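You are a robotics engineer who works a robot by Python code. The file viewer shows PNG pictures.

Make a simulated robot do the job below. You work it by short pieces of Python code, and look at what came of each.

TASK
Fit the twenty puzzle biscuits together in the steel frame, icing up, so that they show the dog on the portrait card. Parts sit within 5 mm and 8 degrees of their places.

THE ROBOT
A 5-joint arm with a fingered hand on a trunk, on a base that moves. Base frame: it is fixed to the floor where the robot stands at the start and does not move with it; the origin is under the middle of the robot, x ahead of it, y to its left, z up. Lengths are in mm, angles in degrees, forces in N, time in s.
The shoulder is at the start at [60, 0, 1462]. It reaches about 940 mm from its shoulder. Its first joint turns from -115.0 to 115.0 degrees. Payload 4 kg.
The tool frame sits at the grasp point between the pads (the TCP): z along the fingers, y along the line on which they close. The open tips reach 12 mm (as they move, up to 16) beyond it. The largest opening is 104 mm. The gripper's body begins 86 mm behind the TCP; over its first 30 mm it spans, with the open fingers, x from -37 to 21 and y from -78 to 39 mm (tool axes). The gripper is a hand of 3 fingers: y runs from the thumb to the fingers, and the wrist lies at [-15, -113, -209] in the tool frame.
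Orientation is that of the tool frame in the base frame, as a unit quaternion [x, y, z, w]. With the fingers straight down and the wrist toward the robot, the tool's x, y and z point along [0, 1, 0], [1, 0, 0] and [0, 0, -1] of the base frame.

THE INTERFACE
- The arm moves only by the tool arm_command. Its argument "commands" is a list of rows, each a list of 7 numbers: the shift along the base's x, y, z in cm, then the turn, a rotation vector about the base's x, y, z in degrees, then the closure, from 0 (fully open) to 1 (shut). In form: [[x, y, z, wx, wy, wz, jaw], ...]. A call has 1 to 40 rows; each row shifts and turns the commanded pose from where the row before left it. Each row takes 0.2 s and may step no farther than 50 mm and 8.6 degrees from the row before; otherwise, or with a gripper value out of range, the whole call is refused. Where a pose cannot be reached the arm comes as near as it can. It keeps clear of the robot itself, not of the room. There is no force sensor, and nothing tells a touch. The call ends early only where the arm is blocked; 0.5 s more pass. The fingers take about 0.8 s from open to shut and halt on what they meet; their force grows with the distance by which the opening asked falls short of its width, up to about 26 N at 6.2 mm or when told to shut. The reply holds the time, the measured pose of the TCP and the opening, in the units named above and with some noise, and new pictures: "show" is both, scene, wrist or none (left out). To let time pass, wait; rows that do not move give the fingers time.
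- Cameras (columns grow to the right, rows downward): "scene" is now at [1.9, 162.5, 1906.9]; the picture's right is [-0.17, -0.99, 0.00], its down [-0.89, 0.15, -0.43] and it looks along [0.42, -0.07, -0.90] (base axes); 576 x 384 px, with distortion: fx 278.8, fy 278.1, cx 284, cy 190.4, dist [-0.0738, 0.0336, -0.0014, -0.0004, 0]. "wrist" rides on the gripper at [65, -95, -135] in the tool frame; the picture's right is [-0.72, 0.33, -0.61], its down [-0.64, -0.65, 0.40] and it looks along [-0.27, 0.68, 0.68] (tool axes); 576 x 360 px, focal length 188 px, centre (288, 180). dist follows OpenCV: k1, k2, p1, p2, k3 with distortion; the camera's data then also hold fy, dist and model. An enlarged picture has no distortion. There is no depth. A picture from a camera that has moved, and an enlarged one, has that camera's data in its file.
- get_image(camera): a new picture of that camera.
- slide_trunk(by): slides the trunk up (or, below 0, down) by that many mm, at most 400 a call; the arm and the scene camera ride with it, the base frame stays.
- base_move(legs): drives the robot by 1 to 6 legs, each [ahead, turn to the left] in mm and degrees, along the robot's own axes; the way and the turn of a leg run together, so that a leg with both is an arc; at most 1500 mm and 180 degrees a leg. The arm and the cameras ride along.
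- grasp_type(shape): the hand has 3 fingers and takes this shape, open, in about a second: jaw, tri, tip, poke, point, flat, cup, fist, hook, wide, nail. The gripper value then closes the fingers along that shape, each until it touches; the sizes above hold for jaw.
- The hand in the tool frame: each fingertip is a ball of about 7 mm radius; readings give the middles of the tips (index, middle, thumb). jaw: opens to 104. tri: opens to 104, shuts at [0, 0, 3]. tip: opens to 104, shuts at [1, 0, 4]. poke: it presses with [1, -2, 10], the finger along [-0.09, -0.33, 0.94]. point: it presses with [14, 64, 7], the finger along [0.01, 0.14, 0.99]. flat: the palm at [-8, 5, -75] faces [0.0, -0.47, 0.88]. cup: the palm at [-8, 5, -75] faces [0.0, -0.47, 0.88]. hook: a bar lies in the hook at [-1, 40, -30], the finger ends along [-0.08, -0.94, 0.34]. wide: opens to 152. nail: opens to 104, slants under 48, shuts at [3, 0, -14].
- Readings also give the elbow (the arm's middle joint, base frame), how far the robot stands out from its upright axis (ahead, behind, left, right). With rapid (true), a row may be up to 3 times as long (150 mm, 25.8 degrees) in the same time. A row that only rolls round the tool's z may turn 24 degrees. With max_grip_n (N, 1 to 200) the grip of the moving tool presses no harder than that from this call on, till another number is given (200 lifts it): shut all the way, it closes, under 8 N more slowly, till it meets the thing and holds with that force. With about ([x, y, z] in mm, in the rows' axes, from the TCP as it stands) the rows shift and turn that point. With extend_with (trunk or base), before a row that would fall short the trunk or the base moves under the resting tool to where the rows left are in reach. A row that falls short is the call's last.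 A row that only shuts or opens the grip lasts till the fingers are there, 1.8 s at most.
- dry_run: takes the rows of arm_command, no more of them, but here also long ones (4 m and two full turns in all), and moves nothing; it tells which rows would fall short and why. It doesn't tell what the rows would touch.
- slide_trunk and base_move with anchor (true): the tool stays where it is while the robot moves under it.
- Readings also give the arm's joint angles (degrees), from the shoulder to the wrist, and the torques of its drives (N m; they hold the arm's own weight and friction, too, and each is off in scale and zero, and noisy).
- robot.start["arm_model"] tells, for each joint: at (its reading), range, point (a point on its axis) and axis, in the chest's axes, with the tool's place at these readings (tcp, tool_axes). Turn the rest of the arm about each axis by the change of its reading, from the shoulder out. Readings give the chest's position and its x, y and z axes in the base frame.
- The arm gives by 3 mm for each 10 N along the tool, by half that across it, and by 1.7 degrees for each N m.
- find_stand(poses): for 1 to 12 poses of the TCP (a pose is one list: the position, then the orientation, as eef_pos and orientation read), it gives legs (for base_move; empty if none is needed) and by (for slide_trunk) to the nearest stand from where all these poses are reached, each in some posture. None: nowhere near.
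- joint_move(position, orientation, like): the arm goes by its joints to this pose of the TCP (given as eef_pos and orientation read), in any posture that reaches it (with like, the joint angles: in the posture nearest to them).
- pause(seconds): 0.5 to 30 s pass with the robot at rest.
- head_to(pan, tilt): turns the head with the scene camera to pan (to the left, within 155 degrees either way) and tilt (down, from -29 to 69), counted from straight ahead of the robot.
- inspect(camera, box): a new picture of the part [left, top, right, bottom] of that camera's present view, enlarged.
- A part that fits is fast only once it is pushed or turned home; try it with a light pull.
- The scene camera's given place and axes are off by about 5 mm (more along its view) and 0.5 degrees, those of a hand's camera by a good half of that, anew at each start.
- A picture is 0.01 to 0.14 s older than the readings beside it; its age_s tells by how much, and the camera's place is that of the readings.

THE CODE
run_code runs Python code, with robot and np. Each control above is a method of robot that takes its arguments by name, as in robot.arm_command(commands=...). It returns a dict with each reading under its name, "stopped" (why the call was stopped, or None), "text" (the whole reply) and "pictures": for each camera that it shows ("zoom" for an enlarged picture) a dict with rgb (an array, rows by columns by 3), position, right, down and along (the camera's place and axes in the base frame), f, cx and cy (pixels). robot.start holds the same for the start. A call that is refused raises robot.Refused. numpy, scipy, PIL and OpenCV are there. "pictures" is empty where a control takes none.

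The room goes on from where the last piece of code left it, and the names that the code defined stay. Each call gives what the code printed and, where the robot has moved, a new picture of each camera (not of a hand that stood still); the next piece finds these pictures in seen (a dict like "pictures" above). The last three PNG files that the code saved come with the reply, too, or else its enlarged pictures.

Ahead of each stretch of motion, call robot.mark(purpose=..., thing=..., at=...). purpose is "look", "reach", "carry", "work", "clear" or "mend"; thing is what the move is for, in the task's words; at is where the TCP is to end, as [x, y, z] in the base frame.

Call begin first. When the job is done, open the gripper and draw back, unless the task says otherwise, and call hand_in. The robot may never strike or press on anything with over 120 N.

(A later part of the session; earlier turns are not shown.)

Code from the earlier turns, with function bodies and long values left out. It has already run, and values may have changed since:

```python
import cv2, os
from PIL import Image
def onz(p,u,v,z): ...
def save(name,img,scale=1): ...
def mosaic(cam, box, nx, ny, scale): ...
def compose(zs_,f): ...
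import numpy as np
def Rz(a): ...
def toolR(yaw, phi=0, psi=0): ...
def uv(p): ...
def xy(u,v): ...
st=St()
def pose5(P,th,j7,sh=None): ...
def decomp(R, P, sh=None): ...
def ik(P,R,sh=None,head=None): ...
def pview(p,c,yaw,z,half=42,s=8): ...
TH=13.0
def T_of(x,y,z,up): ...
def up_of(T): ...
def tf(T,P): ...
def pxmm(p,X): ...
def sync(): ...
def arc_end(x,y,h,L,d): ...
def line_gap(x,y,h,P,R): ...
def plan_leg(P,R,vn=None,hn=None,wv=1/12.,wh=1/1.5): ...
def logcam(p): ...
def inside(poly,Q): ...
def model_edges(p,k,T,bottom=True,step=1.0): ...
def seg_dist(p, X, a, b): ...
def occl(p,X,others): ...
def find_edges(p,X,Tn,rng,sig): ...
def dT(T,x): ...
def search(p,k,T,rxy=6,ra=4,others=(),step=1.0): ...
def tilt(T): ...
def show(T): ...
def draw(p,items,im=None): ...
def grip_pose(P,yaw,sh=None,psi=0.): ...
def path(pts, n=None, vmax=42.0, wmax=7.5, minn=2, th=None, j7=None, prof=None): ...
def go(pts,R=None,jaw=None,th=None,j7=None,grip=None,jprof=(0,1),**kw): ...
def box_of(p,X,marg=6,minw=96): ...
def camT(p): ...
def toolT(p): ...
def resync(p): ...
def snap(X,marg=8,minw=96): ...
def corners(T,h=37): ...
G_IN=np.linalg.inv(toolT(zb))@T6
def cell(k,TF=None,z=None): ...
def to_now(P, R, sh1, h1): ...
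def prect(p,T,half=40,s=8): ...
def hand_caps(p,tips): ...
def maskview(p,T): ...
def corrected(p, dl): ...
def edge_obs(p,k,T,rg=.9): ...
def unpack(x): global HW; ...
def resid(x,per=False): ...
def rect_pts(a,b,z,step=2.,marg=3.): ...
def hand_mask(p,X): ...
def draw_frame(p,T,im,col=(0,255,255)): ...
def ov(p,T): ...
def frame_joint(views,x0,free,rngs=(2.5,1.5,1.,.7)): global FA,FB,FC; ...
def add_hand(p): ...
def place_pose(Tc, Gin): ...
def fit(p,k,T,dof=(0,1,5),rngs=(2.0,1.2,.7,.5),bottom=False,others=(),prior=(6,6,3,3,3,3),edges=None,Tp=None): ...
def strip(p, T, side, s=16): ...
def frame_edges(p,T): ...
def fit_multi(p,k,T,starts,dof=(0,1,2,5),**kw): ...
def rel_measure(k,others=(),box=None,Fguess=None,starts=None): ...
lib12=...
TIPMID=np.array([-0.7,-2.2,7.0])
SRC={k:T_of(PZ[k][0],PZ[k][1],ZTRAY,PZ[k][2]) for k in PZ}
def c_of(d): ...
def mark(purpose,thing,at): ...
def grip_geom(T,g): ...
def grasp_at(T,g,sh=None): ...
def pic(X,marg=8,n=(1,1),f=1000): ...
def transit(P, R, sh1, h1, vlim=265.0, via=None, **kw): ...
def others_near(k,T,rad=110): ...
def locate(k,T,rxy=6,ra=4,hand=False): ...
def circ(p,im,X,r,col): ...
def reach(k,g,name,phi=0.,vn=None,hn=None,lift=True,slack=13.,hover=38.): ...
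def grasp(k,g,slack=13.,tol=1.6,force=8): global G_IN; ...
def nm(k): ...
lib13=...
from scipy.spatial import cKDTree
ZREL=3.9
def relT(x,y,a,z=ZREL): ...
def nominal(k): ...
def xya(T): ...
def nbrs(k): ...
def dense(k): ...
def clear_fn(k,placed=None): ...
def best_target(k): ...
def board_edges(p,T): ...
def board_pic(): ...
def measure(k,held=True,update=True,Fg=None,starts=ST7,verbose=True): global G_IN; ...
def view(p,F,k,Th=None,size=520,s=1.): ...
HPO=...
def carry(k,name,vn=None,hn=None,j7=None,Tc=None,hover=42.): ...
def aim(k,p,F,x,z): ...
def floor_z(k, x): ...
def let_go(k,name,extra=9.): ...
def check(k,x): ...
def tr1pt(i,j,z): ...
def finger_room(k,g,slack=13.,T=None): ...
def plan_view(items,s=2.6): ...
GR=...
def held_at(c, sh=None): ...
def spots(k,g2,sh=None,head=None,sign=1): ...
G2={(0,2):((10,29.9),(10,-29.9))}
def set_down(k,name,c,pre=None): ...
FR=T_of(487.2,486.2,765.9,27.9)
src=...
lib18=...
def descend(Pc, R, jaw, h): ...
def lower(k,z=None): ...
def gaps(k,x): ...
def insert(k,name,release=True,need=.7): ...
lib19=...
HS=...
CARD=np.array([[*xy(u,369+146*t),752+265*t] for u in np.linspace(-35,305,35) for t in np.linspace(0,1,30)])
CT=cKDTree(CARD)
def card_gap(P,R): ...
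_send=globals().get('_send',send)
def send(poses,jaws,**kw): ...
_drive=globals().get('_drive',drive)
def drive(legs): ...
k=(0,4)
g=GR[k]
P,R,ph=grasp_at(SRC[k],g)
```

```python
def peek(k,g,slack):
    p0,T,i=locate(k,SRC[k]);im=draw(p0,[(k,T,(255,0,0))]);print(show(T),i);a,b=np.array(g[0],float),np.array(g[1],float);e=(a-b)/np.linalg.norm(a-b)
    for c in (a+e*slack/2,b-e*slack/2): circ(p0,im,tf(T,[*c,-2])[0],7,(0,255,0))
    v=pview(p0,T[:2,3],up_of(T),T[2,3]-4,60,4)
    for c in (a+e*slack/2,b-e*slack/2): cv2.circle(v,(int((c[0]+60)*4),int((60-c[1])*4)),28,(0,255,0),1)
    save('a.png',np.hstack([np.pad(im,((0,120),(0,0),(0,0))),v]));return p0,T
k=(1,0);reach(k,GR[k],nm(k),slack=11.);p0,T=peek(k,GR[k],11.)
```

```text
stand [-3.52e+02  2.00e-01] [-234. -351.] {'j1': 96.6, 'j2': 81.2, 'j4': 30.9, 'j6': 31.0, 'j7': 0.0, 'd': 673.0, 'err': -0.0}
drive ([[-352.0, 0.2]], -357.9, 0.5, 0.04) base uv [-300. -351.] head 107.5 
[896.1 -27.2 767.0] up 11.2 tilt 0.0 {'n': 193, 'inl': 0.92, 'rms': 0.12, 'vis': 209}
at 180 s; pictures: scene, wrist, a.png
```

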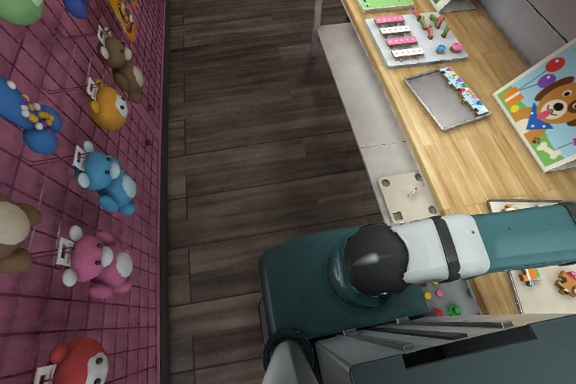

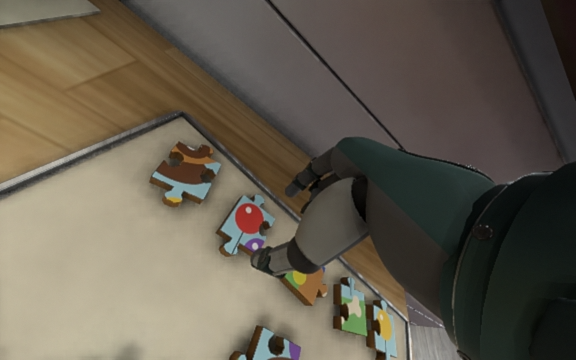

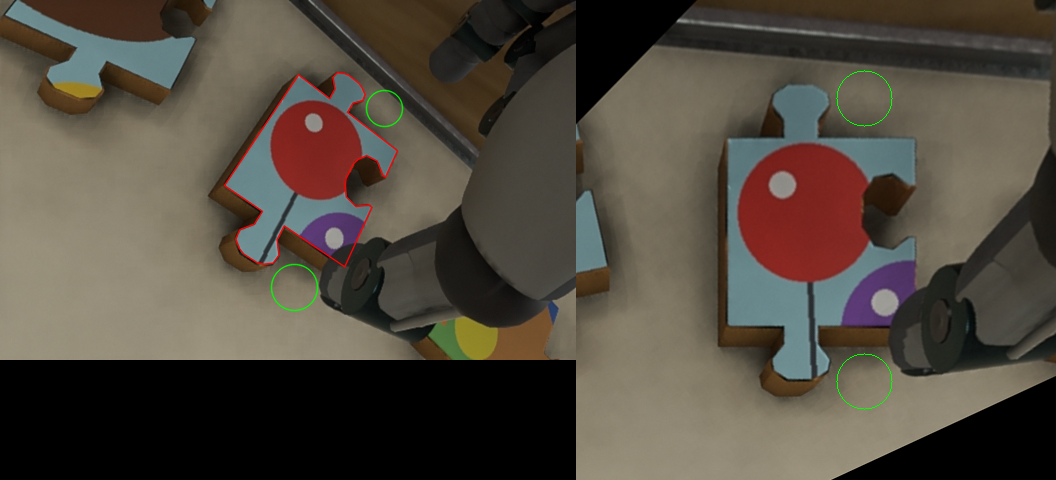

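```python
grasp(k,GR[k],slack=11.);Image.open('a.png').save('c.png')
carry(k,nm(k));lower(k)
```

```text
hover [896.1 -27.2 767.0] up 11.2 tilt 0.0 {'n': 193, 'inl': 0.92, 'rms': 0.12, 'vis': 209} [ 1.  -0.8  1. ]
phi 0.2 shift [  0.   -1.  -36.8]
down: miss in tool axes [ 1.1 -0.3  0.5] {'n': 184, 'inl': 0.99, 'rms': 0.09, 'vis': 185}
held [11.9 -3.2  5.6] {'n': 176, 'inl': 0.96, 'rms': 0.1, 'vis': 183} moved [ 0.4 -0.5] 0.1 deg tips [[-0.1, 26.6, 4.3], [0.1, -29.5, 3.2]] span 56.1 of 59.8
stand [ 5.264e+02 -4.000e-01] [ 286. -350.] {'j1': 79.1, 'j2': 49.3, 'j4': 98.4, 'j6': -5.2, 'j7': 1.2, 'd': 456.0, 'err': 0.0}
drive ([[526.4, -0.4]], 527.5, -1.3, -0.12) base uv [ 227. -350.] head 107.4 
  (tilted in hand)
frame [ 0.5 -0.5  0.3] inl 0.80/683 | (0, 0) [ 0.3 -0.4  2. ] 60
  held off [-6.7 -0.2 -1.7] z 45.1 tilt 4.6 inl 0.17 slip [-2.1  1.1  0.1] -1.2 gaps [-4.5, -5.3]
target [ 0.7 -0.5 -0.1] tilt left -1.3 shift [  3.1  -6.5 -24.6]
  (tilted in hand)
frame [-0.4  0.2 -2. ] inl 0.77/690
  held off [-0.4 -0.2  0.7] z 19.6 tilt 1.4 inl 0.11 slip [-1.4 -0.2 -0.7] 1.7 gaps [0.4, 1.4]
at 192 s; pictures: scene, wrist, c.png, a.png
```

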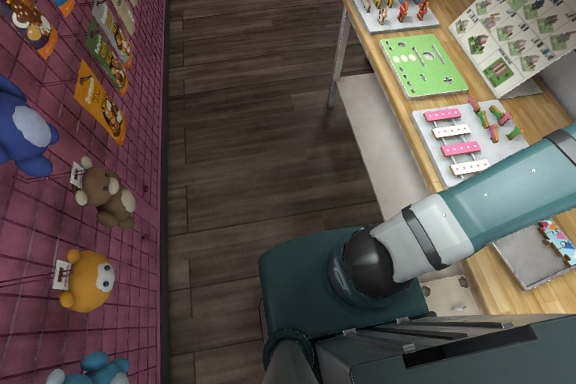

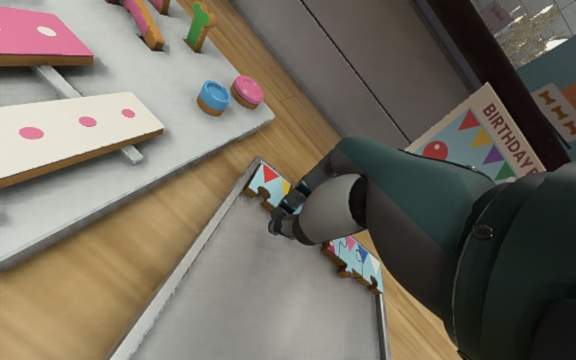

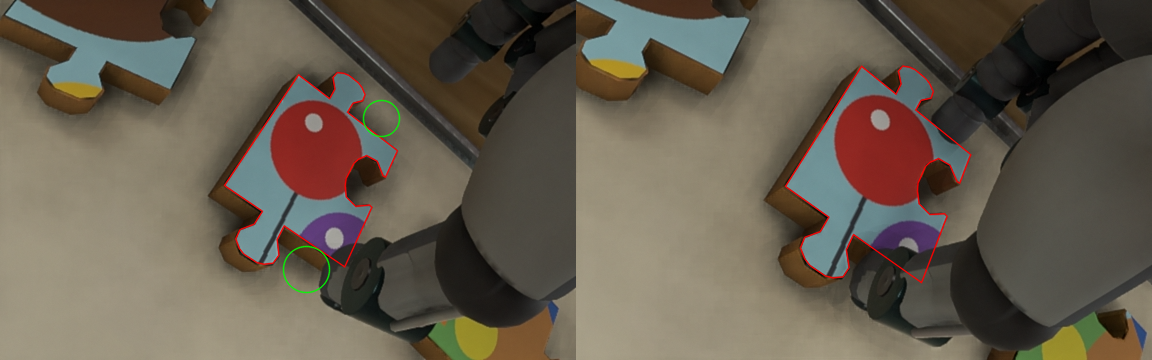

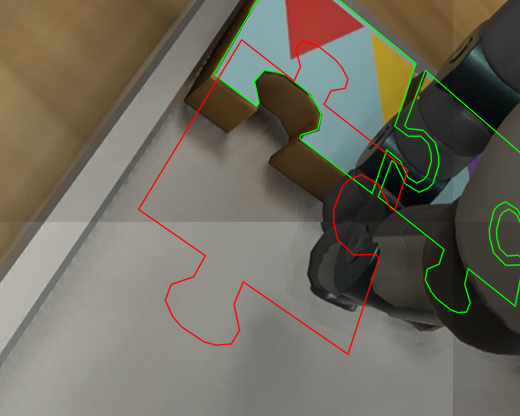

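```python
print(st.tips,st.gap)
T=SRC[k];G,yaw,w=grip_geom(T,GR[k]);R=toolR(yaw,0);P=G-R@TIPMID
leg,sh1,h1=plan_leg(P,R);print(leg)
mark('mend',nm(k),P)
transit(P+[0,0,70],R,sh1,h1,via=[st.cp+[0,0,55]],jaw=c_of(w+17),jprof=(.3,1));drive([leg])
wv=compose(mosaic('wrist',[0,60,400,360],3,3,1),600);save('a.png',wv['rgb'])
sv=compose(mosaic('scene',[380,40,576,330],2,3,1),800);save('b.png',sv['rgb'])
```

```text
[[  1.7   2.9   4.3]
 [ -8.8  -2.5 -57.4]
 [ -2.   -6.    3.2]] 0.0
[-5.24121750e+02  3.67199177e-01]
drive ([[-524.1, 0.4]], -519.2, 1.6, 0.55) base uv [-292. -350.] head 108.0
at 197 s; pictures: scene, wrist, a.png, b.png
```

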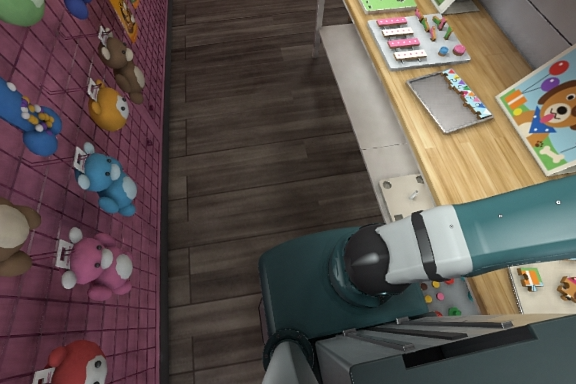

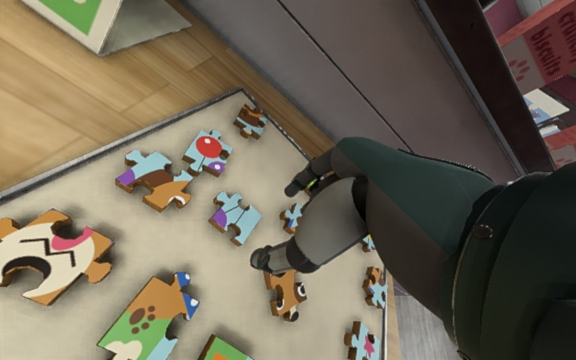

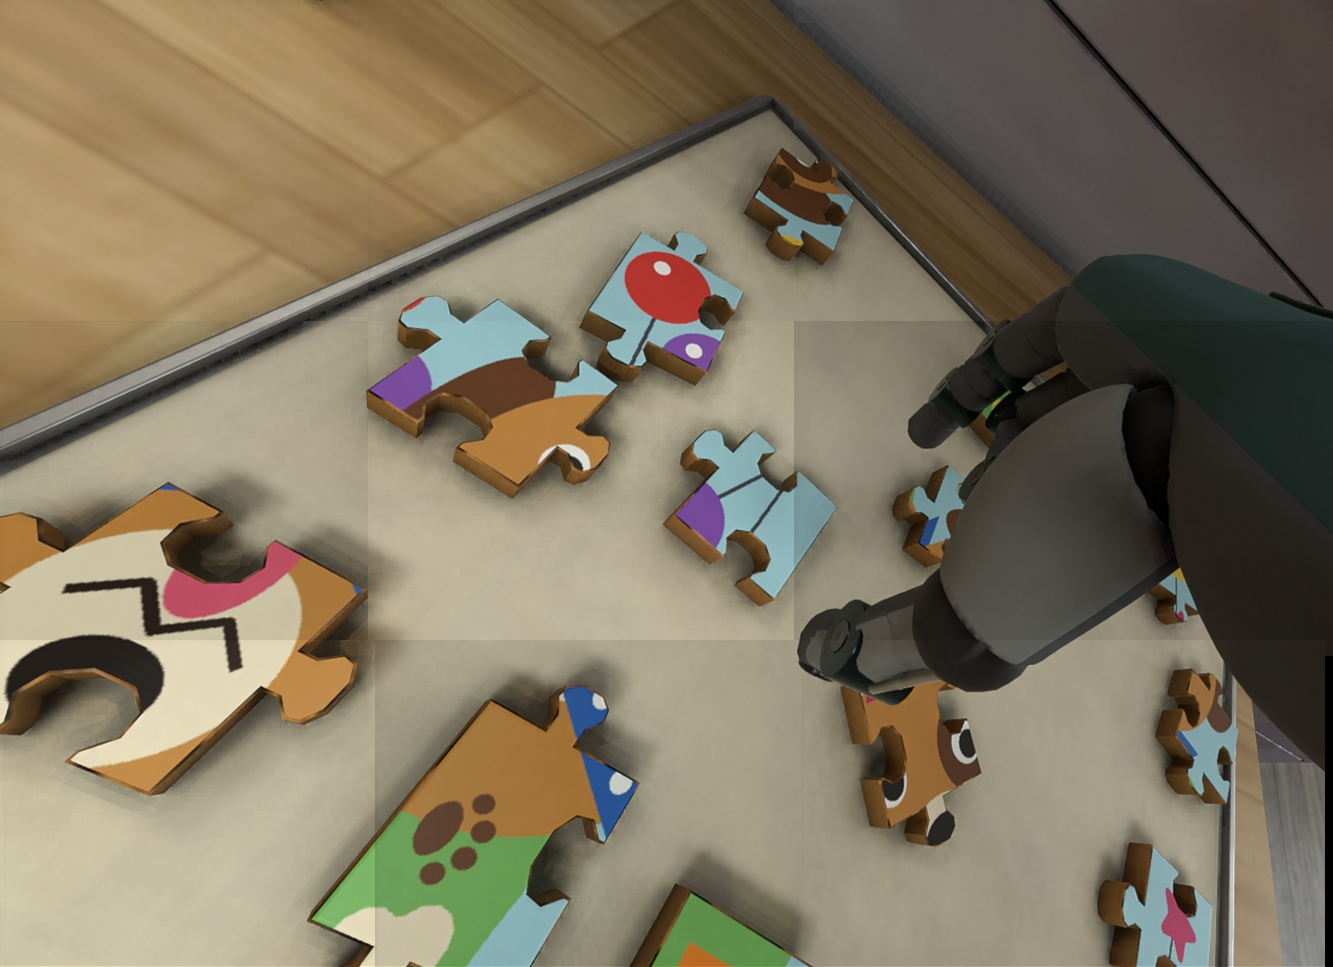

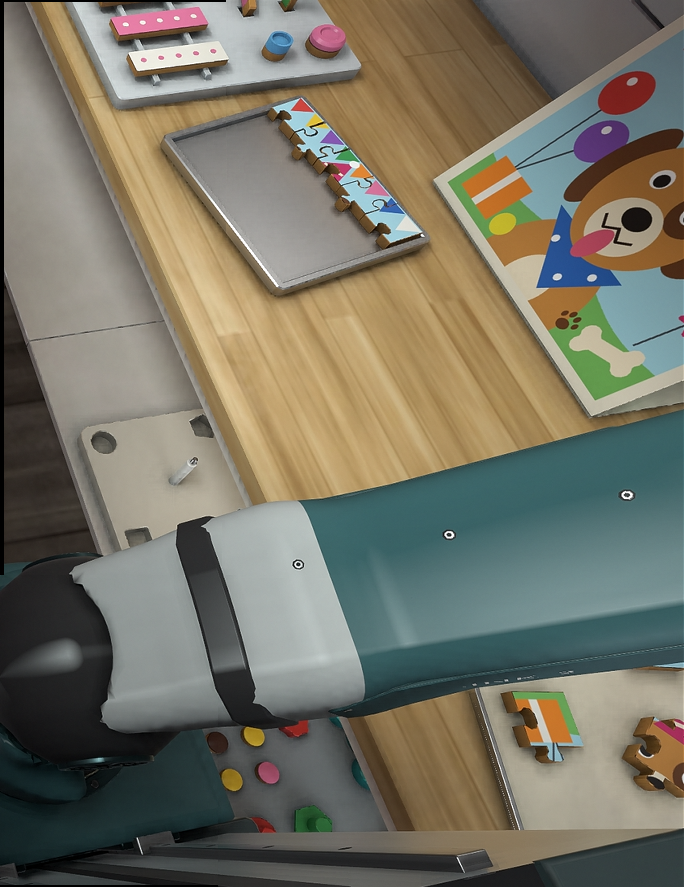

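```python
DEPTH=3.5
src=src.replace("abs(e[2])<1.3: break","-1.3<e[2]<.8: break").replace("np.abs(e)>=[tol,3,1.3]","np.abs(e)>=[tol,3,.8]").replace("SRC[k]=T2;st.last=p2","SRC[k]=T2;st.last=p2;st.span=np.linalg.norm(st.tips[0]-st.tips[2])")
exec(src[src.index('def grasp(k'):])
lib20=r'''
def holding():
    s=np.linalg.norm(st.tips[0]-st.tips[2]);assert abs(s-st.span)<3.5,'grip changed: %.1f from %.1f'%(s,st.span)
def carry(k,name,vn=None,hn=None,j7=None,Tc=None,hover=42.,via=None):
    Tc=FR@relT(*nominal(k)) if Tc is None else Tc
    TP=Tc@np.linalg.inv(G_IN);P,R=TP[:3,3],TP[:3,:3]
    leg,sh1,h1=plan_leg(P,R,vn,hn);q=ik(P,R,sh1,h1);print('stand',leg.round(1),uv(sh1).round(0),{a:float(b) for a,b in q.items()});assert abs(q['j1'])<110 and q['d']<690
    mark('carry',name,P);kw={} if j7 is None else dict(j7=j7)
    transit(P+[0,0,hover],R,sh1,h1,vlim=300,via=[st.cp+[0,0,60]] if via is None else via,**kw);holding()
    if abs(leg[0])>8: drive([leg]);holding()
'''
exec(lib20)
exec(lib13[lib13.index('def measure('):lib13.index('def view(')].replace("assert i['inl']>.55,'frame fit poor'","assert i['inl']>.55,'frame fit poor'\n    assert not held or ih['inl']>.6,'held fit poor'"))
X=onz(wv,672,305,766);T=search(wv,k,T_of(X[0],X[1],766,12),6,10);T,i=fit(wv,k,T);print(show(T),i);SRC[k]=T
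for q in ((1,1),(1,3),(2,0)):
    T,i=fit(wv,q,search(wv,q,SRC[q],5,4));print(q,show(T),i,show(SRC[q]))
print(finger_room(k,GR[k],13.),finger_room(k,((-5,42.9),(-5,-42.9)),13.),grasp_at(SRC[k],GR[k])[2])
```

```text
[782.2 41.3 766.0] up 24.1 tilt 0.0 {'n': 191, 'inl': 0.91, 'rms': 0.14, 'vis': 209}
(1, 1) [713.0 42.7 766.0] up 11.7 tilt 0.0 {'n': 179, 'inl': 0.8, 'rms': 0.14, 'vis': 223} [712.5 42.4 766.0] up 11.4 tilt 0.0
(1, 3) [888.2 54.2 766.0] up -66.4 tilt 0.0 {'n': 137, 'inl': 0.61, 'rms': 0.15, 'vis': 223} [888.4 53.7 766.0] up -66.4 tilt 0.0
(2, 0) [747.1 -43.1 766.0] up -175.2 tilt 0.0 {'n': 199, 'inl': 0.95, 'rms': 0.15, 'vis': 209} [746.9 -43.8 766.0] up -175.0 tilt 0.0
[((1, 3), 26.7, 'own', 3.3), ((1, 1), 10.1, 'own', 3.3)] [((1, 3), 25.9, 'own', 6.0), ((1, 1), -7.3, 'own', 6.0)] -4.047841772613237
at 197 s; pictures: none, as the robot has not moved
```

```python
P,R,ph=grasp_at(SRC[k],GR[k]);mark('mend',nm(k),P)
go([P+[0,0,38]],R);grasp(k,GR[k],slack=12.)
```

```text
hover [783.3 41.8 765.8] up 24.2 tilt 0.0 {'n': 196, 'inl': 0.94, 'rms': 0.12, 'vis': 209} [ 1.1  0.4 -0.2]
phi -4.1 shift [  0.5  -1.2 -37.5]
down: miss in tool axes [ 0.3 -1.1 -1.4] {'n': 171, 'inl': 0.99, 'rms': 0.09, 'vis': 172}
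down: miss in tool axes [ 0.2 -1.1 -0.5] {'n': 182, 'inl': 1.0, 'rms': 0.1, 'vis': 182}
held [11.6 -2.9  2.3] {'n': 135, 'inl': 0.78, 'rms': 0.15, 'vis': 174} moved [-0.3  0.6] 0.5 deg tips [[-0.2, 27.2, 3.7], [-0.5, -29.9, 3.7]] span 57.1 of 59.8
at 202 s; pictures: scene, wrist, a.png
```

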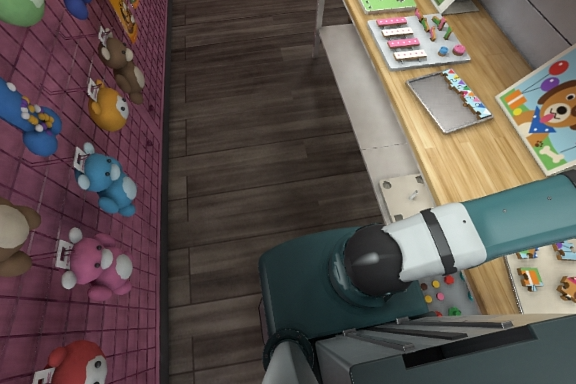

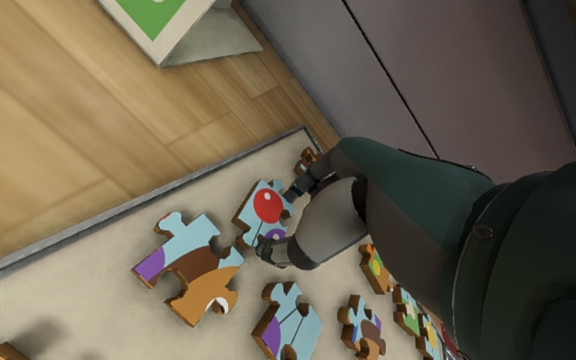

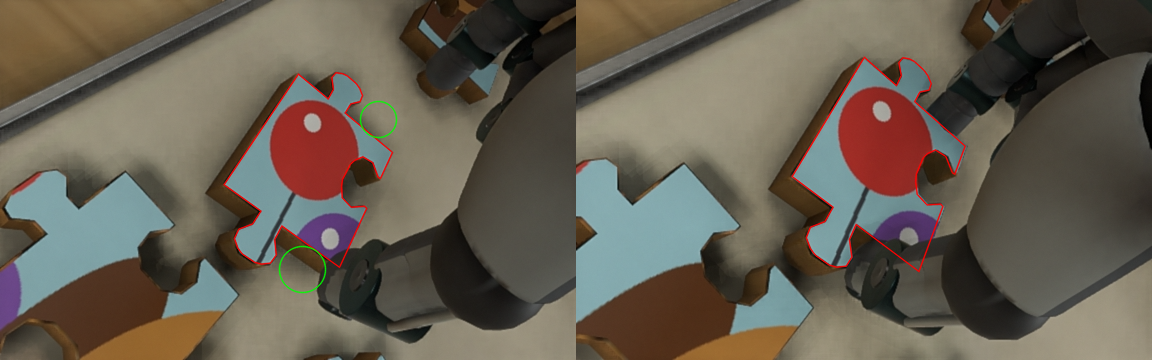

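```python
carry(k,nm(k));lower(k)
```

```text
stand [585.8  -0.8] [ 354. -350.] {'j1': 85.5, 'j2': 48.8, 'j4': 100.1, 'j6': -6.2, 'j7': -5.8, 'd': 448.0, 'err': -0.0}
drive ([[585.8, -0.8]], 563.4, -1.0, -0.63) base uv [ 271. -350.] head 107.3 
  (tilted in hand)
frame [-0.9 -0.1  0.1] inl 0.83/731 | (0, 0) [ 0.4 -0.4  2.3] 115
  held off [19.  -4.6 -0.7] z 45.4 tilt 2.5 inl 0.97 slip [0.3 0.  0.1] 0.0 gaps [-6.3, 20.8]
target [ 0.8 -0.6 -0.2] tilt left -1.3 shift [ -4.9  18.  -25.8]
frame [-1.   0.1 -0.3] inl 0.80/639
  held off [ 0.8  0.5 -1.1] z 20.5 tilt 0.7 inl 0.98 slip [-0. -0.  0.] 0.0 gaps [0.1, 2.5]
at 208 s; pictures: scene, wrist, a.png
```

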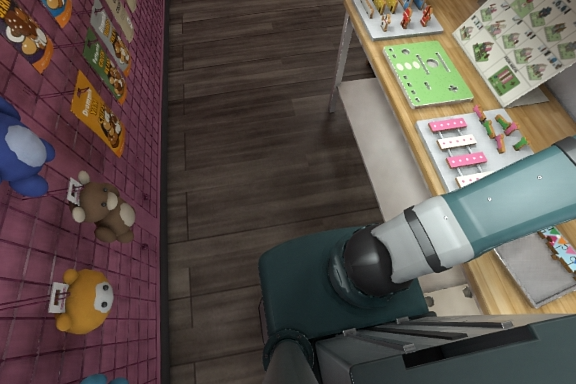

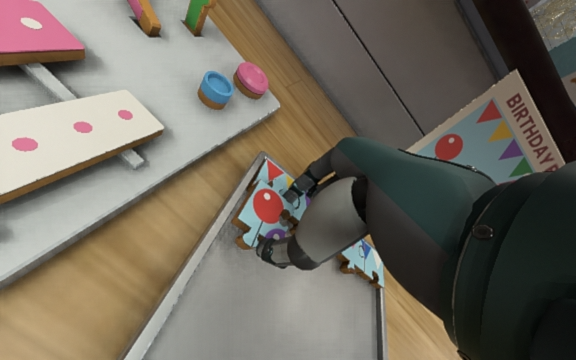

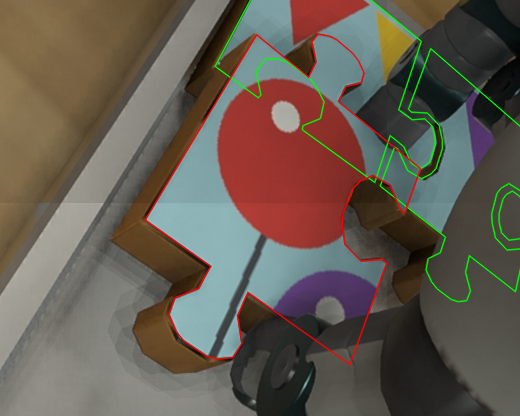

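```python
insert(k,nm(k))
```

```text
correct [-0.  -1.1  0.8]
frame [-0.3  1.2 -0.5] inl 0.81/642
  held off [ 1.2 -1.5 -1.1] z 21.0 tilt 0.7 inl 0.98 slip [ 0. -0. -0.] -0.0 gaps [0.7, 2.8]
correct [-0.4  0.9  0.9]
frame [-0.1 -0.1  0.5] inl 0.81/642
  held off [ 1.6 -0.6 -1.2] z 20.5 tilt 0.8 inl 0.98 slip [ 0. -0. -0.] -0.0 gaps [0.9, 3.2]
wanted z 14.7
frame [-0.9  0.5 -0.5] inl 0.81/617 | (0, 0) [ 0.6 -0.4  2.3] 95
  held off [ 1.5 -0.7 -1. ] z 15.3 tilt 0.8 inl 0.97 slip [-0.  -0.1  0. ] 0.2 gaps [1.0, 3.2]
lies at [ 1.9 -0.9  1. ] z 4.0 {'n': 191, 'inl': 0.99, 'rms': 0.08, 'vis': 192} gaps [1.6, 3.6]
at 212 s; pictures: scene, wrist, a.png, b.png
```

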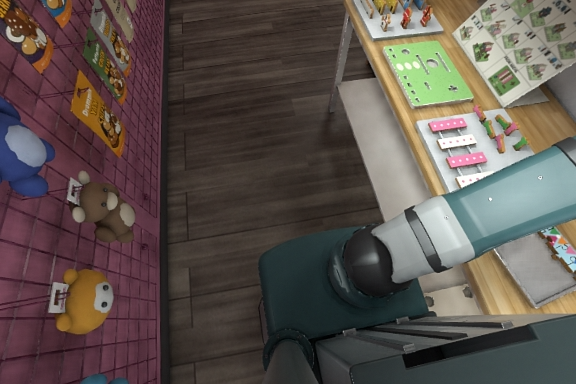

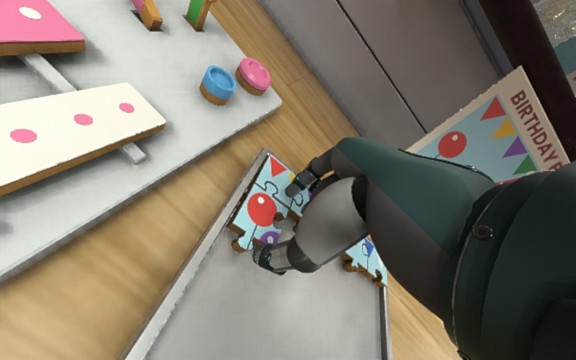

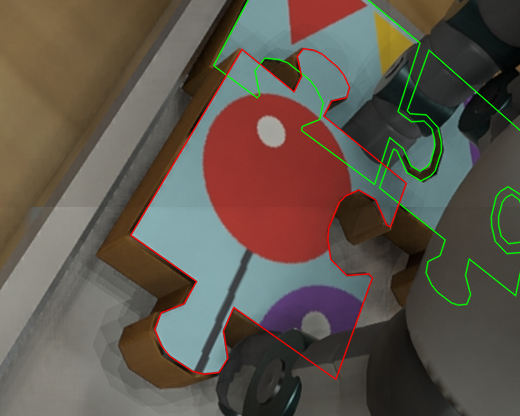

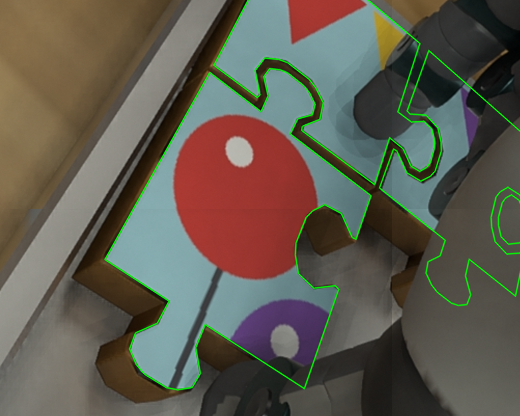

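```python
GR.update({(1,1):((13.5,29.9),(9,-29.9)),(1,4):((-14,29.9),(5.9,-42.7)),(2,0):((-7,-29.9),(-15.5,29.9)),(2,1):((-29.9,7),(29.9,9)),(2,2):((-6.5,-29.9),(-13,29.9)),
(2,4):((-8.5,29.9),(-13.5,-29.9)),(3,1):((-6,29.9),(-6,-29.9)),(3,2):((29.9,11),(-29.9,11)),(3,4):((14,29.9),(7,-29.9))})
G2.update({(1,3):((8.5,29.9),(8.5,-29.9)),(2,1):((-3,42.9),(5.5,-42.9)),(3,0):((5,42.9),(5,-29.9)),(3,2):((5,42.9),(5,-29.9)),(3,3):((8.5,29.9),(6,-29.9))})
k=(1,1);reach(k,GR[k],nm(k));grasp(k,GR[k])
```

```text
stand [-4.157e+02  4.000e-01] [ -85. -350.] {'j1': 100.7, 'j2': 56.8, 'j4': 82.5, 'j6': 3.7, 'j7': 0.0, 'd': 525.0, 'err': -0.0}
drive ([[-415.7, 0.4]], -414.8, 0.6, 0.33) base uv [-144. -350.] head 107.7 
hover [711.9 43.5 765.4] up 11.6 tilt 0.0 {'n': 185, 'inl': 0.83, 'rms': 0.17, 'vis': 223} [-0.7  1.1 -0.6]
phi -0.2 shift [  0.5  -0.4 -38. ]
down: miss in tool axes [-0.1  0.6 -0.3] {'n': 150, 'inl': 0.88, 'rms': 0.14, 'vis': 171}
held [10.3 -3.   3.4] {'n': 148, 'inl': 0.86, 'rms': 0.14, 'vis': 172} moved [ 0.1 -0.4] -0.2 deg tips [[-0.1, 27.3, 3.8], [0.2, -29.9, 2.9]] span 57.2 of 60.0
at 220 s; pictures: scene, wrist, a.png
```

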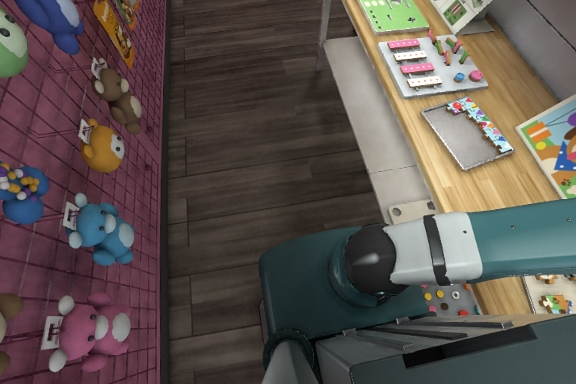

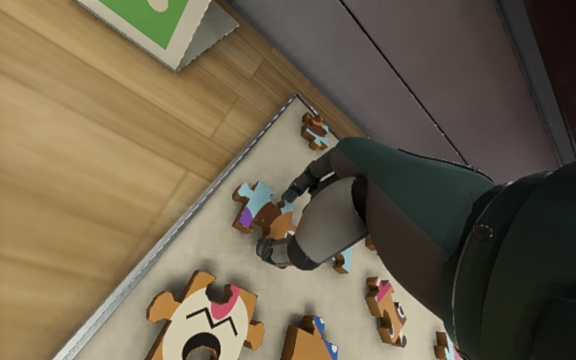

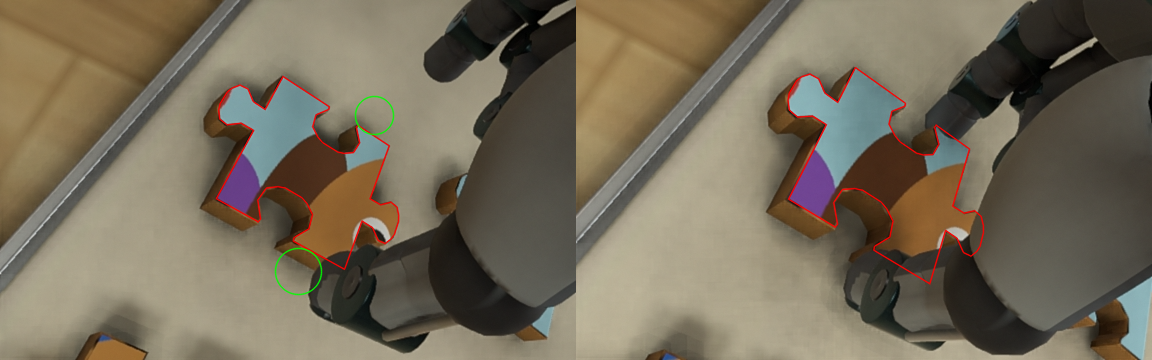

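```python
exec(lib18[lib18.index('def insert('):].replace("need=.7","need=.45").replace("np.abs(e[:2]).max()<1.6","np.abs(e[:2]).max()<1.8").replace("e[:2]*.55","e[:2]*.45"))
carry(k,nm(k));lower(k);insert(k,nm(k))
```

```text
stand [367.5  -0.4] [ 284. -350.] {'j1': 83.8, 'j2': 49.6, 'j4': 97.8, 'j6': -4.2, 'j7': 1.0, 'd': 459.0, 'err': 0.0}
drive ([[367.5, -0.4]], 368.7, -0.0, -0.65) base uv [ 226. -349.] head 107.0 
frame [-0.1 -1.3 -0.8] inl 0.86/817 | (0, 1) [1.2 0.5 0.2] 95 | (1, 0) [ 1.7 -0.7  0.9] 194
  held off [ 0.9  1.2 -1.4] z 45.5 tilt 0.7 inl 0.86 slip [-0.2 -0.2 -0. ] -0.0 gaps [0.8, -0.4, 38.0]
target [ 1.4 -0.   0.4] tilt left -0.5 shift [ -0.6  -0.7 -25.3]
frame [-0.1 -0.4 -0.8] inl 0.89/814
  held off [ 3.2 -0.5 -0.8] z 19.8 tilt 0.3 inl 0.87 slip [0. 0. 0.] 0.1 gaps [-0.6, 0.5, 40.3]
correct [-1.9  0.5  1.2]
frame [-0.3  0.5  0.2] inl 0.89/803
  held off [ 1.6  0.2 -0.5] z 19.7 tilt 0.2 inl 0.89 slip [-0. -0. -0.] -0.1 gaps [1.2, 0.9, 38.7]
wanted z 14.1
frame [-0.2 -0.5  1.3] inl 0.82/791 | (0, 1) [1.1 0.4 0.1] 118 | (1, 0) [ 1.6 -0.   1.5] 196
  held off [ 1.5  0.7 -0.8] z 14.9 tilt 0.2 inl 0.95 slip [0.1 0.1 0. ] -0.3 gaps [1.1, 1.2, 38.6]
lies at [2.4 0.9 0.1] z 4.1 {'n': 186, 'inl': 0.98, 'rms': 0.09, 'vis': 190} gaps [0.5, 1.0, 39.5]
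at 228 s; pictures: scene, wrist, a.png, b.png
```

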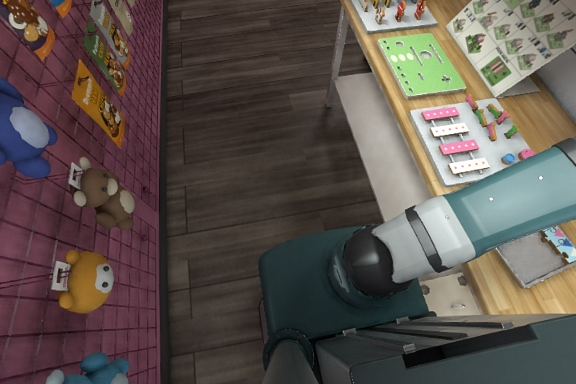

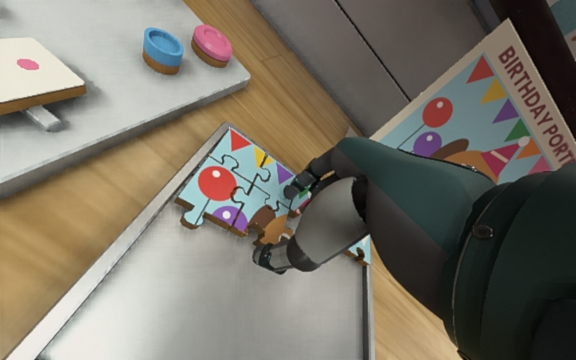

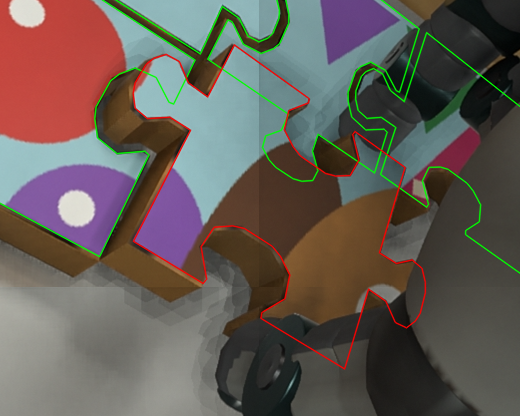

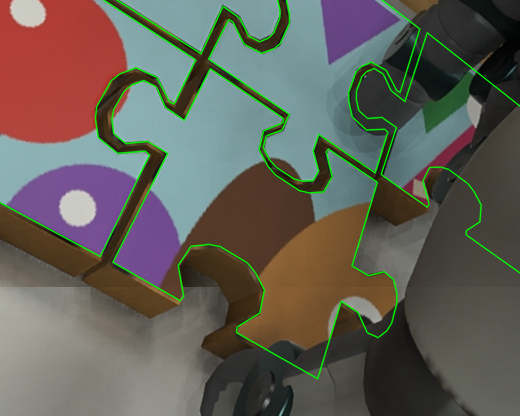

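```python
lib21=r'''
def insert(k,name,release=True,need=.45):
    x=st.tgt
    for it in range(4):
        p,F,rel=st.last,st.F,st.rel;e=xya(rel)-x;g=min(gaps(k,xya(rel)));gt=min(gaps(k,x))
        if g>=min(need,gt-.4) and np.abs(e[:2]).max()<1.8: break
        if it==3: raise RuntimeError('not aligned')
        print('correct',(-e).round(1));go([st.cp-F[:3,:2]@e[:2]*.45],n=2)
        p,F,Th,rel=measure(k,update=False);st.rel=rel
    zf=floor_z(k,xya(rel));dz=rel[2,3]-zf;th,j7,_=decomp(st.cR,st.cp);P0=st.cp.copy()
    lat=-F[:3,:2]@np.where(np.abs(e[:2])>.6,e[:2]*.3,0);n=max(2,int(np.ceil(dz/3.3)))
    pts=[P0+lat*min(1,2*(i+1)/n)-[0,0,dz*(i+1)/n] for i in range(n)]
    o=(xya(rel)-nominal(k))[:2]+F[:3,:2].T@lat;snug=np.array([-max(o[0]-.2,0)*(o[0]>1.),max(-o[1]-.2,0)*(o[1]<-1.)])*.75
    if snug.any(): pts+=[pts[-1],pts[-1]+F[:3,:2]@snug];print('snug',snug.round(1))
    send([(P,pose5(P,th,j7)[0]) for P in pts],1.0)
    print('wanted z %.1f'%zf);p,F,Th,rel=measure(k);st.rel=rel;save('a.png',view(p,F,k,Th))
    if not(rel[2,3]<zf+1.6 and rel[2,3]<ZREL+TH-1 and tilt(rel)<3.5 and min(gaps(k,xya(rel)))>-.6): raise RuntimeError('not in')
    if release: let_go(k,name)
'''
exec(lib21)
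k=(1,2);reach(k,GR[k],nm(k),phi=-8.);grasp(k,GR[k])
```

```text
stand [-932.     1.1] [-647. -350.] {'j1': 64.5, 'j2': 59.3, 'j4': 77.1, 'j6': 5.9, 'j7': -13.1, 'd': 546.0, 'err': -0.0}
drive ([[-932.0, 1.1]], -941.4, -2.2, -0.38) base uv [-717. -360.] head 106.6 
hover [732.6 -146.5 765.5] up 54.1 tilt 0.0 {'n': 169, 'inl': 0.75, 'rms': 0.14, 'vis': 224} [ 1.4 -1.1 -0.5]
phi -7.8 shift [ -2.7  25.7 -46.8]
down: miss in tool axes [-1.5 -0.1 -0.1] {'n': 97, 'inl': 0.92, 'rms': 0.13, 'vis': 106}
held [-4.8 -2.   3.7] {'n': 94, 'inl': 0.87, 'rms': 0.13, 'vis': 108} moved [-0.3  0.3] -0.3 deg tips [[-0.4, 39.4, 4.3], [0.2, -43.0, 3.2]] span 82.4 of 85.8
at 238 s; pictures: scene, wrist, a.png
```

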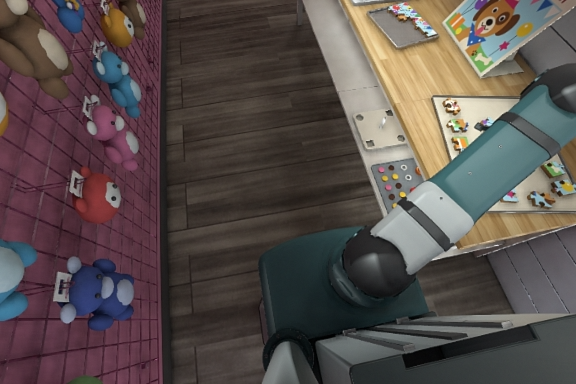

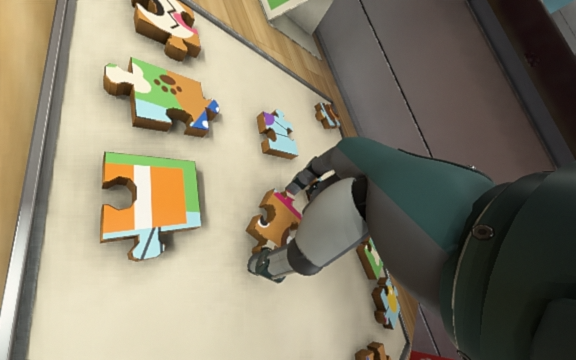

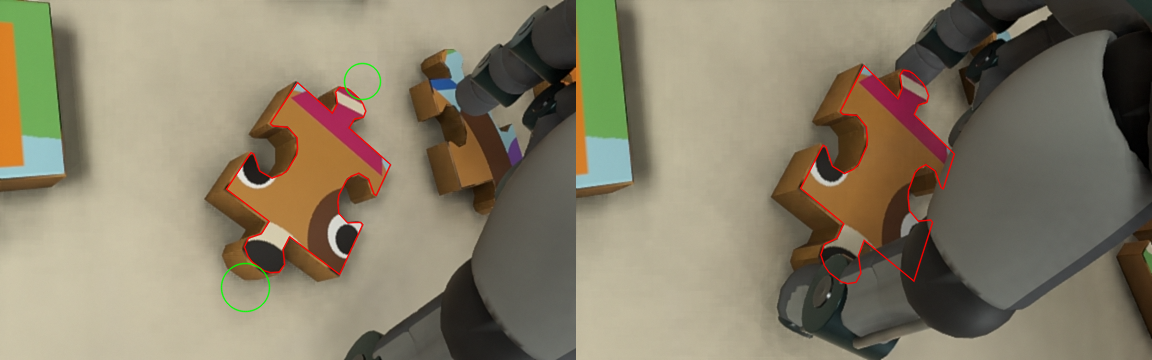

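```python
carry(k,nm(k));lower(k);insert(k,nm(k))
```

```text
stand [9.736e+02 4.000e-01] [ 317. -348.] {'j1': 89.3, 'j2': 49.6, 'j4': 98.3, 'j6': -5.8, 'j7': -11.5, 'd': 457.0, 'err': 0.0}
drive ([[973.6, 0.4]], 974.4, 0.6, 0.14) base uv [ 258. -347.] head 106.8 
frame [-0.1  0.  -1. ] inl 0.89/971 | (0, 2) [ 1.4  0.6 -0.8] 114 | (1, 1) [2.3 0.9 0.1] 217
  held off [ 3.9 -0.7 -1.3] z 45.6 tilt 0.8 inl 0.95 slip [0.5 0.1 0. ] 0.1 gaps [-1.7, -0.1, 37.7]
target [1.4 0.5 0.4] tilt left -0.2 shift [ -0.2   2.9 -25.8]
frame [-0.3 -0.8 -0.6] inl 0.87/940
  held off [ 1.   0.5 -0.9] z 19.8 tilt 0.7 inl 0.96 slip [-0.  -0.1  0. ] -0.0 gaps [1.4, 0.5, 36.5]
snug [-0.6  0. ]
wanted z 14.3
frame [ 0.2 -0.1 -0.3] inl 0.79/947 | (0, 2) [ 1.4  0.6 -0.9] 112 | (1, 1) [ 1.1  0.8 -0.4] 214
  held off [ 0.9  0.7 -0.5] z 14.2 tilt 0.6 inl 0.90 slip [ 0.   0.1 -0. ] 0.3 gaps [1.7, 1.5, 36.3]
lies at [ 0.3  0.1 -0.6] z 4.0 {'n': 145, 'inl': 0.97, 'rms': 0.1, 'vis': 149} gaps [1.3, 1.3, 36.9]
at 249 s; pictures: scene, wrist, a.png, b.png
```

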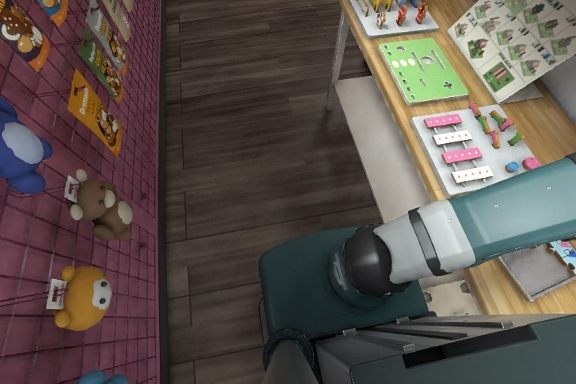

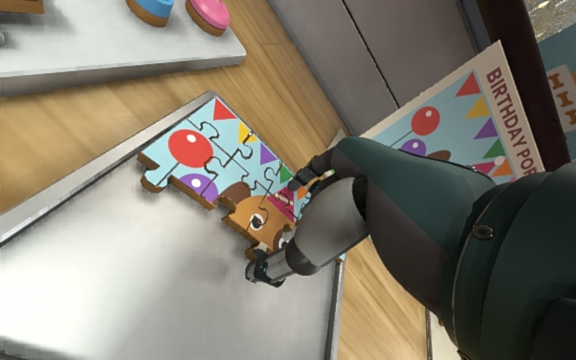

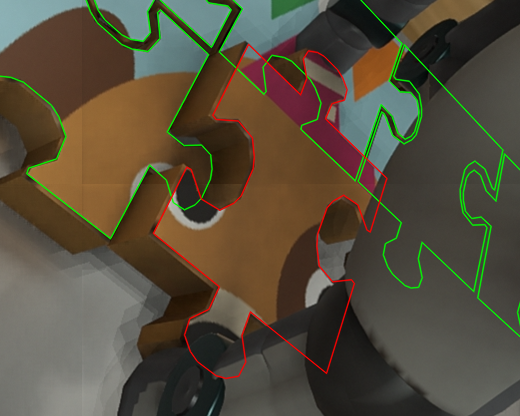

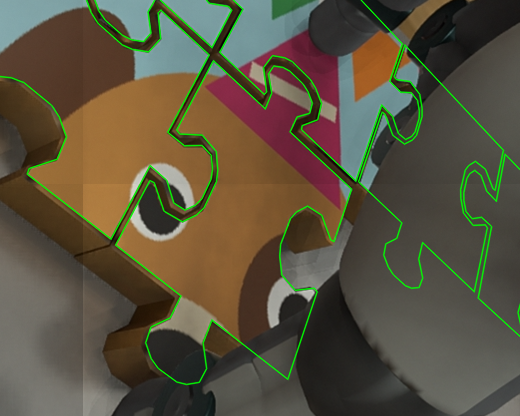

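```python
k=(1,3);DEPTH=4.6
exec(lib12[lib12.index('def reach('):lib12.index('def grasp(')].replace("q['d']<690","q['d']<692"))
reach(k,GR[k],nm(k),phi=-4.,slack=12.);p0,T=peek(k,GR[k],12.);print(ik(st.cp-[0,0,38],st.cR))
```

```text
stand [-512.5    1. ] [-195. -349.] {'j1': 91.4, 'j2': 86.1, 'j4': 21.2, 'j6': 35.5, 'j7': -6.6, 'd': 686.0, 'err': 0.0}
drive ([[-512.5, 1.0]], -519.5, 1.0, 0.6) base uv [-262. -351.] head 107.4 
[888.9 53.5 765.2] up -66.7 tilt 0.0 {'n': 147, 'inl': 0.66, 'rms': 0.17, 'vis': 223}
{'j1': np.float64(90.6), 'j2': np.float64(87.3), 'j4': np.float64(19.1), 'j6': np.float64(36.5), 'j7': np.float64(-6.0), 'd': 688, 'err': np.float64(0.0)}
at 255 s; pictures: scene, wrist, a.png
```

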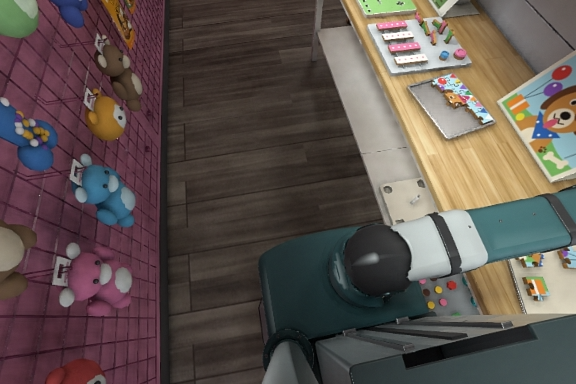

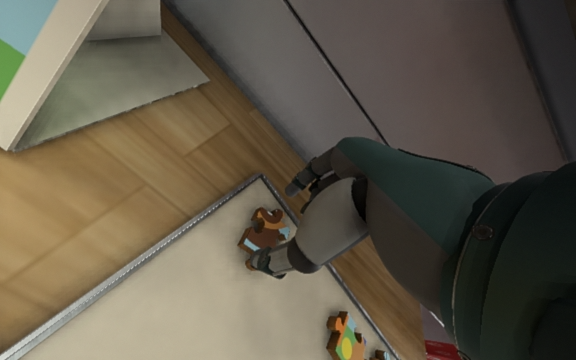

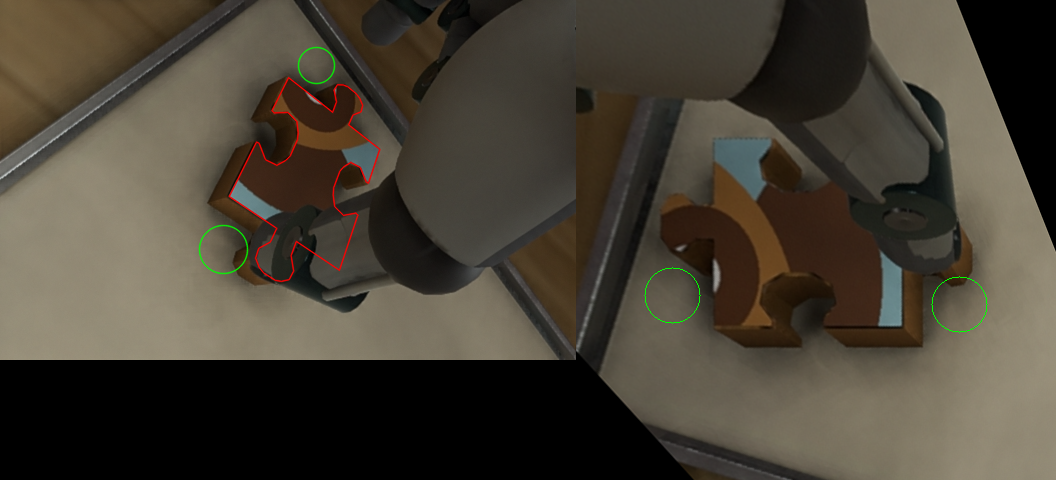

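```python
grasp(k,GR[k],slack=12.)
print(spots(k,G2[k]))
```

```text
hover [889.0 53.5 765.1] up -66.7 tilt 0.0 {'n': 150, 'inl': 0.67, 'rms': 0.16, 'vis': 223} [ 0.6 -0.2 -0.9]
phi -3.5 shift [  0.9  -0.9 -37.3]
down: miss in tool axes [1.  0.5 1.6] {'n': 78, 'inl': 0.86, 'rms': 0.1, 'vis': 91}
down: miss in tool axes [ 0.7  0.2 -0.5] {'n': 66, 'inl': 0.84, 'rms': 0.11, 'vis': 79}
held [-15.1  -1.4   2.6] {'n': 69, 'inl': 0.87, 'rms': 0.12, 'vis': 79} moved [ 0.1 -0.1] 0.1 deg tips [[0.1, 26.4, 4.1], [0.0, -30.0, 3.6]] span 56.4 of 59.8
[(-15.5, -60, -40, 646, 8.2), (-16.1, -50, -40, 640, 7.2), (-18.0, -20, -40, 622, 6.7), (-21.9, 40, -40, 588, 6.6), (-22.6, 50, -40, 583, 11.5), (-23.1, 50, -30, 592, 6.3)]
at 259 s; pictures: scene, wrist, a.png
```

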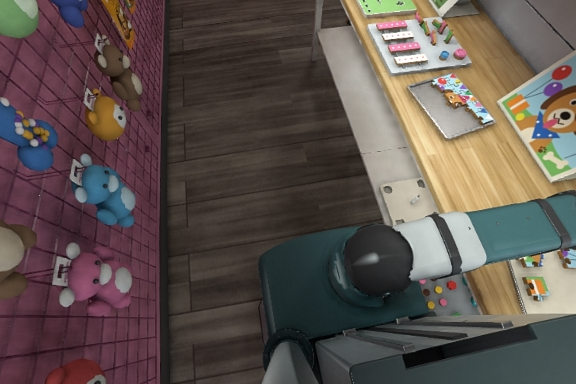

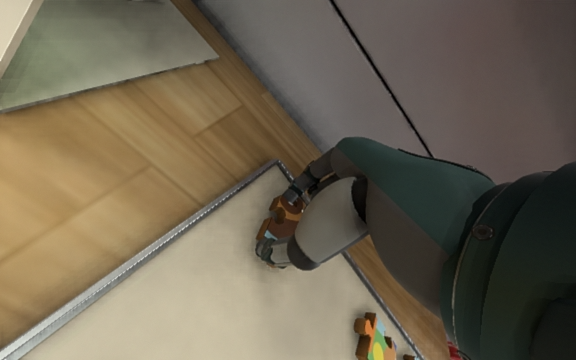

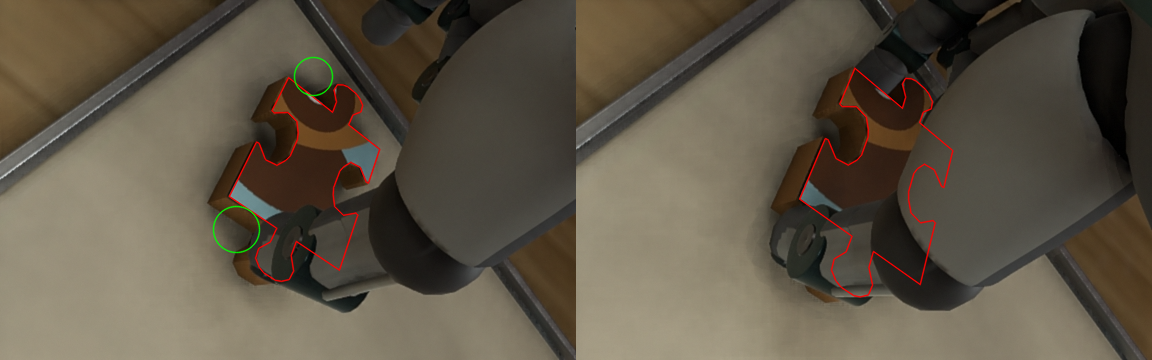

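```python
lib22=r'''
def stage_in_frame(k,name,x,y,via=()):
    c=tf(FR,[x,y,ZREL+.5])[0];P,R,T=held_at(c);mark('carry',name,P)
    go([st.cp+[0,0,60],*via,P+[0,0,55],P+[0,0,22]],vmax=42);holding()
    p,F,Th,rel=measure(k,update=False,verbose=False);print('over the spot',rel[:3,3].round(1),'tilt %.1f'%tilt(rel))
    d=F[:3,:3]@(np.array([x,y,ZREL+.5])-rel[:3,3]);P=st.cp+d
    descend(P,pose5(P,*decomp(st.cR,st.cp)[:2])[0],1.0,11.)
    mark('clear',name,P+[0,0,45]);send([(st.cp,st.cR)],c_of(st.span+3+11))
    p=pic(corners(T,36),6);p['hand']=HPO;T1=toolT(p)@G_IN;T1[:3,:3]=Rz(up_of(T1)-90);T1=search(p,k,T1,4,6);T1,i=fit(p,k,T1,(0,1,2,5),prior=(4,4,2,3,3,4))
    print('set down',show(T1),i,'planned',show(T));SRC[k]=T_of(T1[0,3],T1[1,3],c[2]-.5,up_of(T1));save('b.png',draw(p,[(k,T1,(255,0,0))]))
'''
exec(lib22)
stage_in_frame(k,nm(k),-59,-41,via=[[*xy(-190,260),826]])
```

```text
(tilted in hand)
over the spot [-60.6 -44.   25.1] tilt 7.3
set down [422.7 517.2 769.5] up -18.1 tilt 0.0 {'n': 80, 'inl': 0.82, 'rms': 0.12, 'vis': 98} planned [423.4 519.2 770.3] up -15.5 tilt 0.7
at 267 s; pictures: scene, wrist, b.png
```

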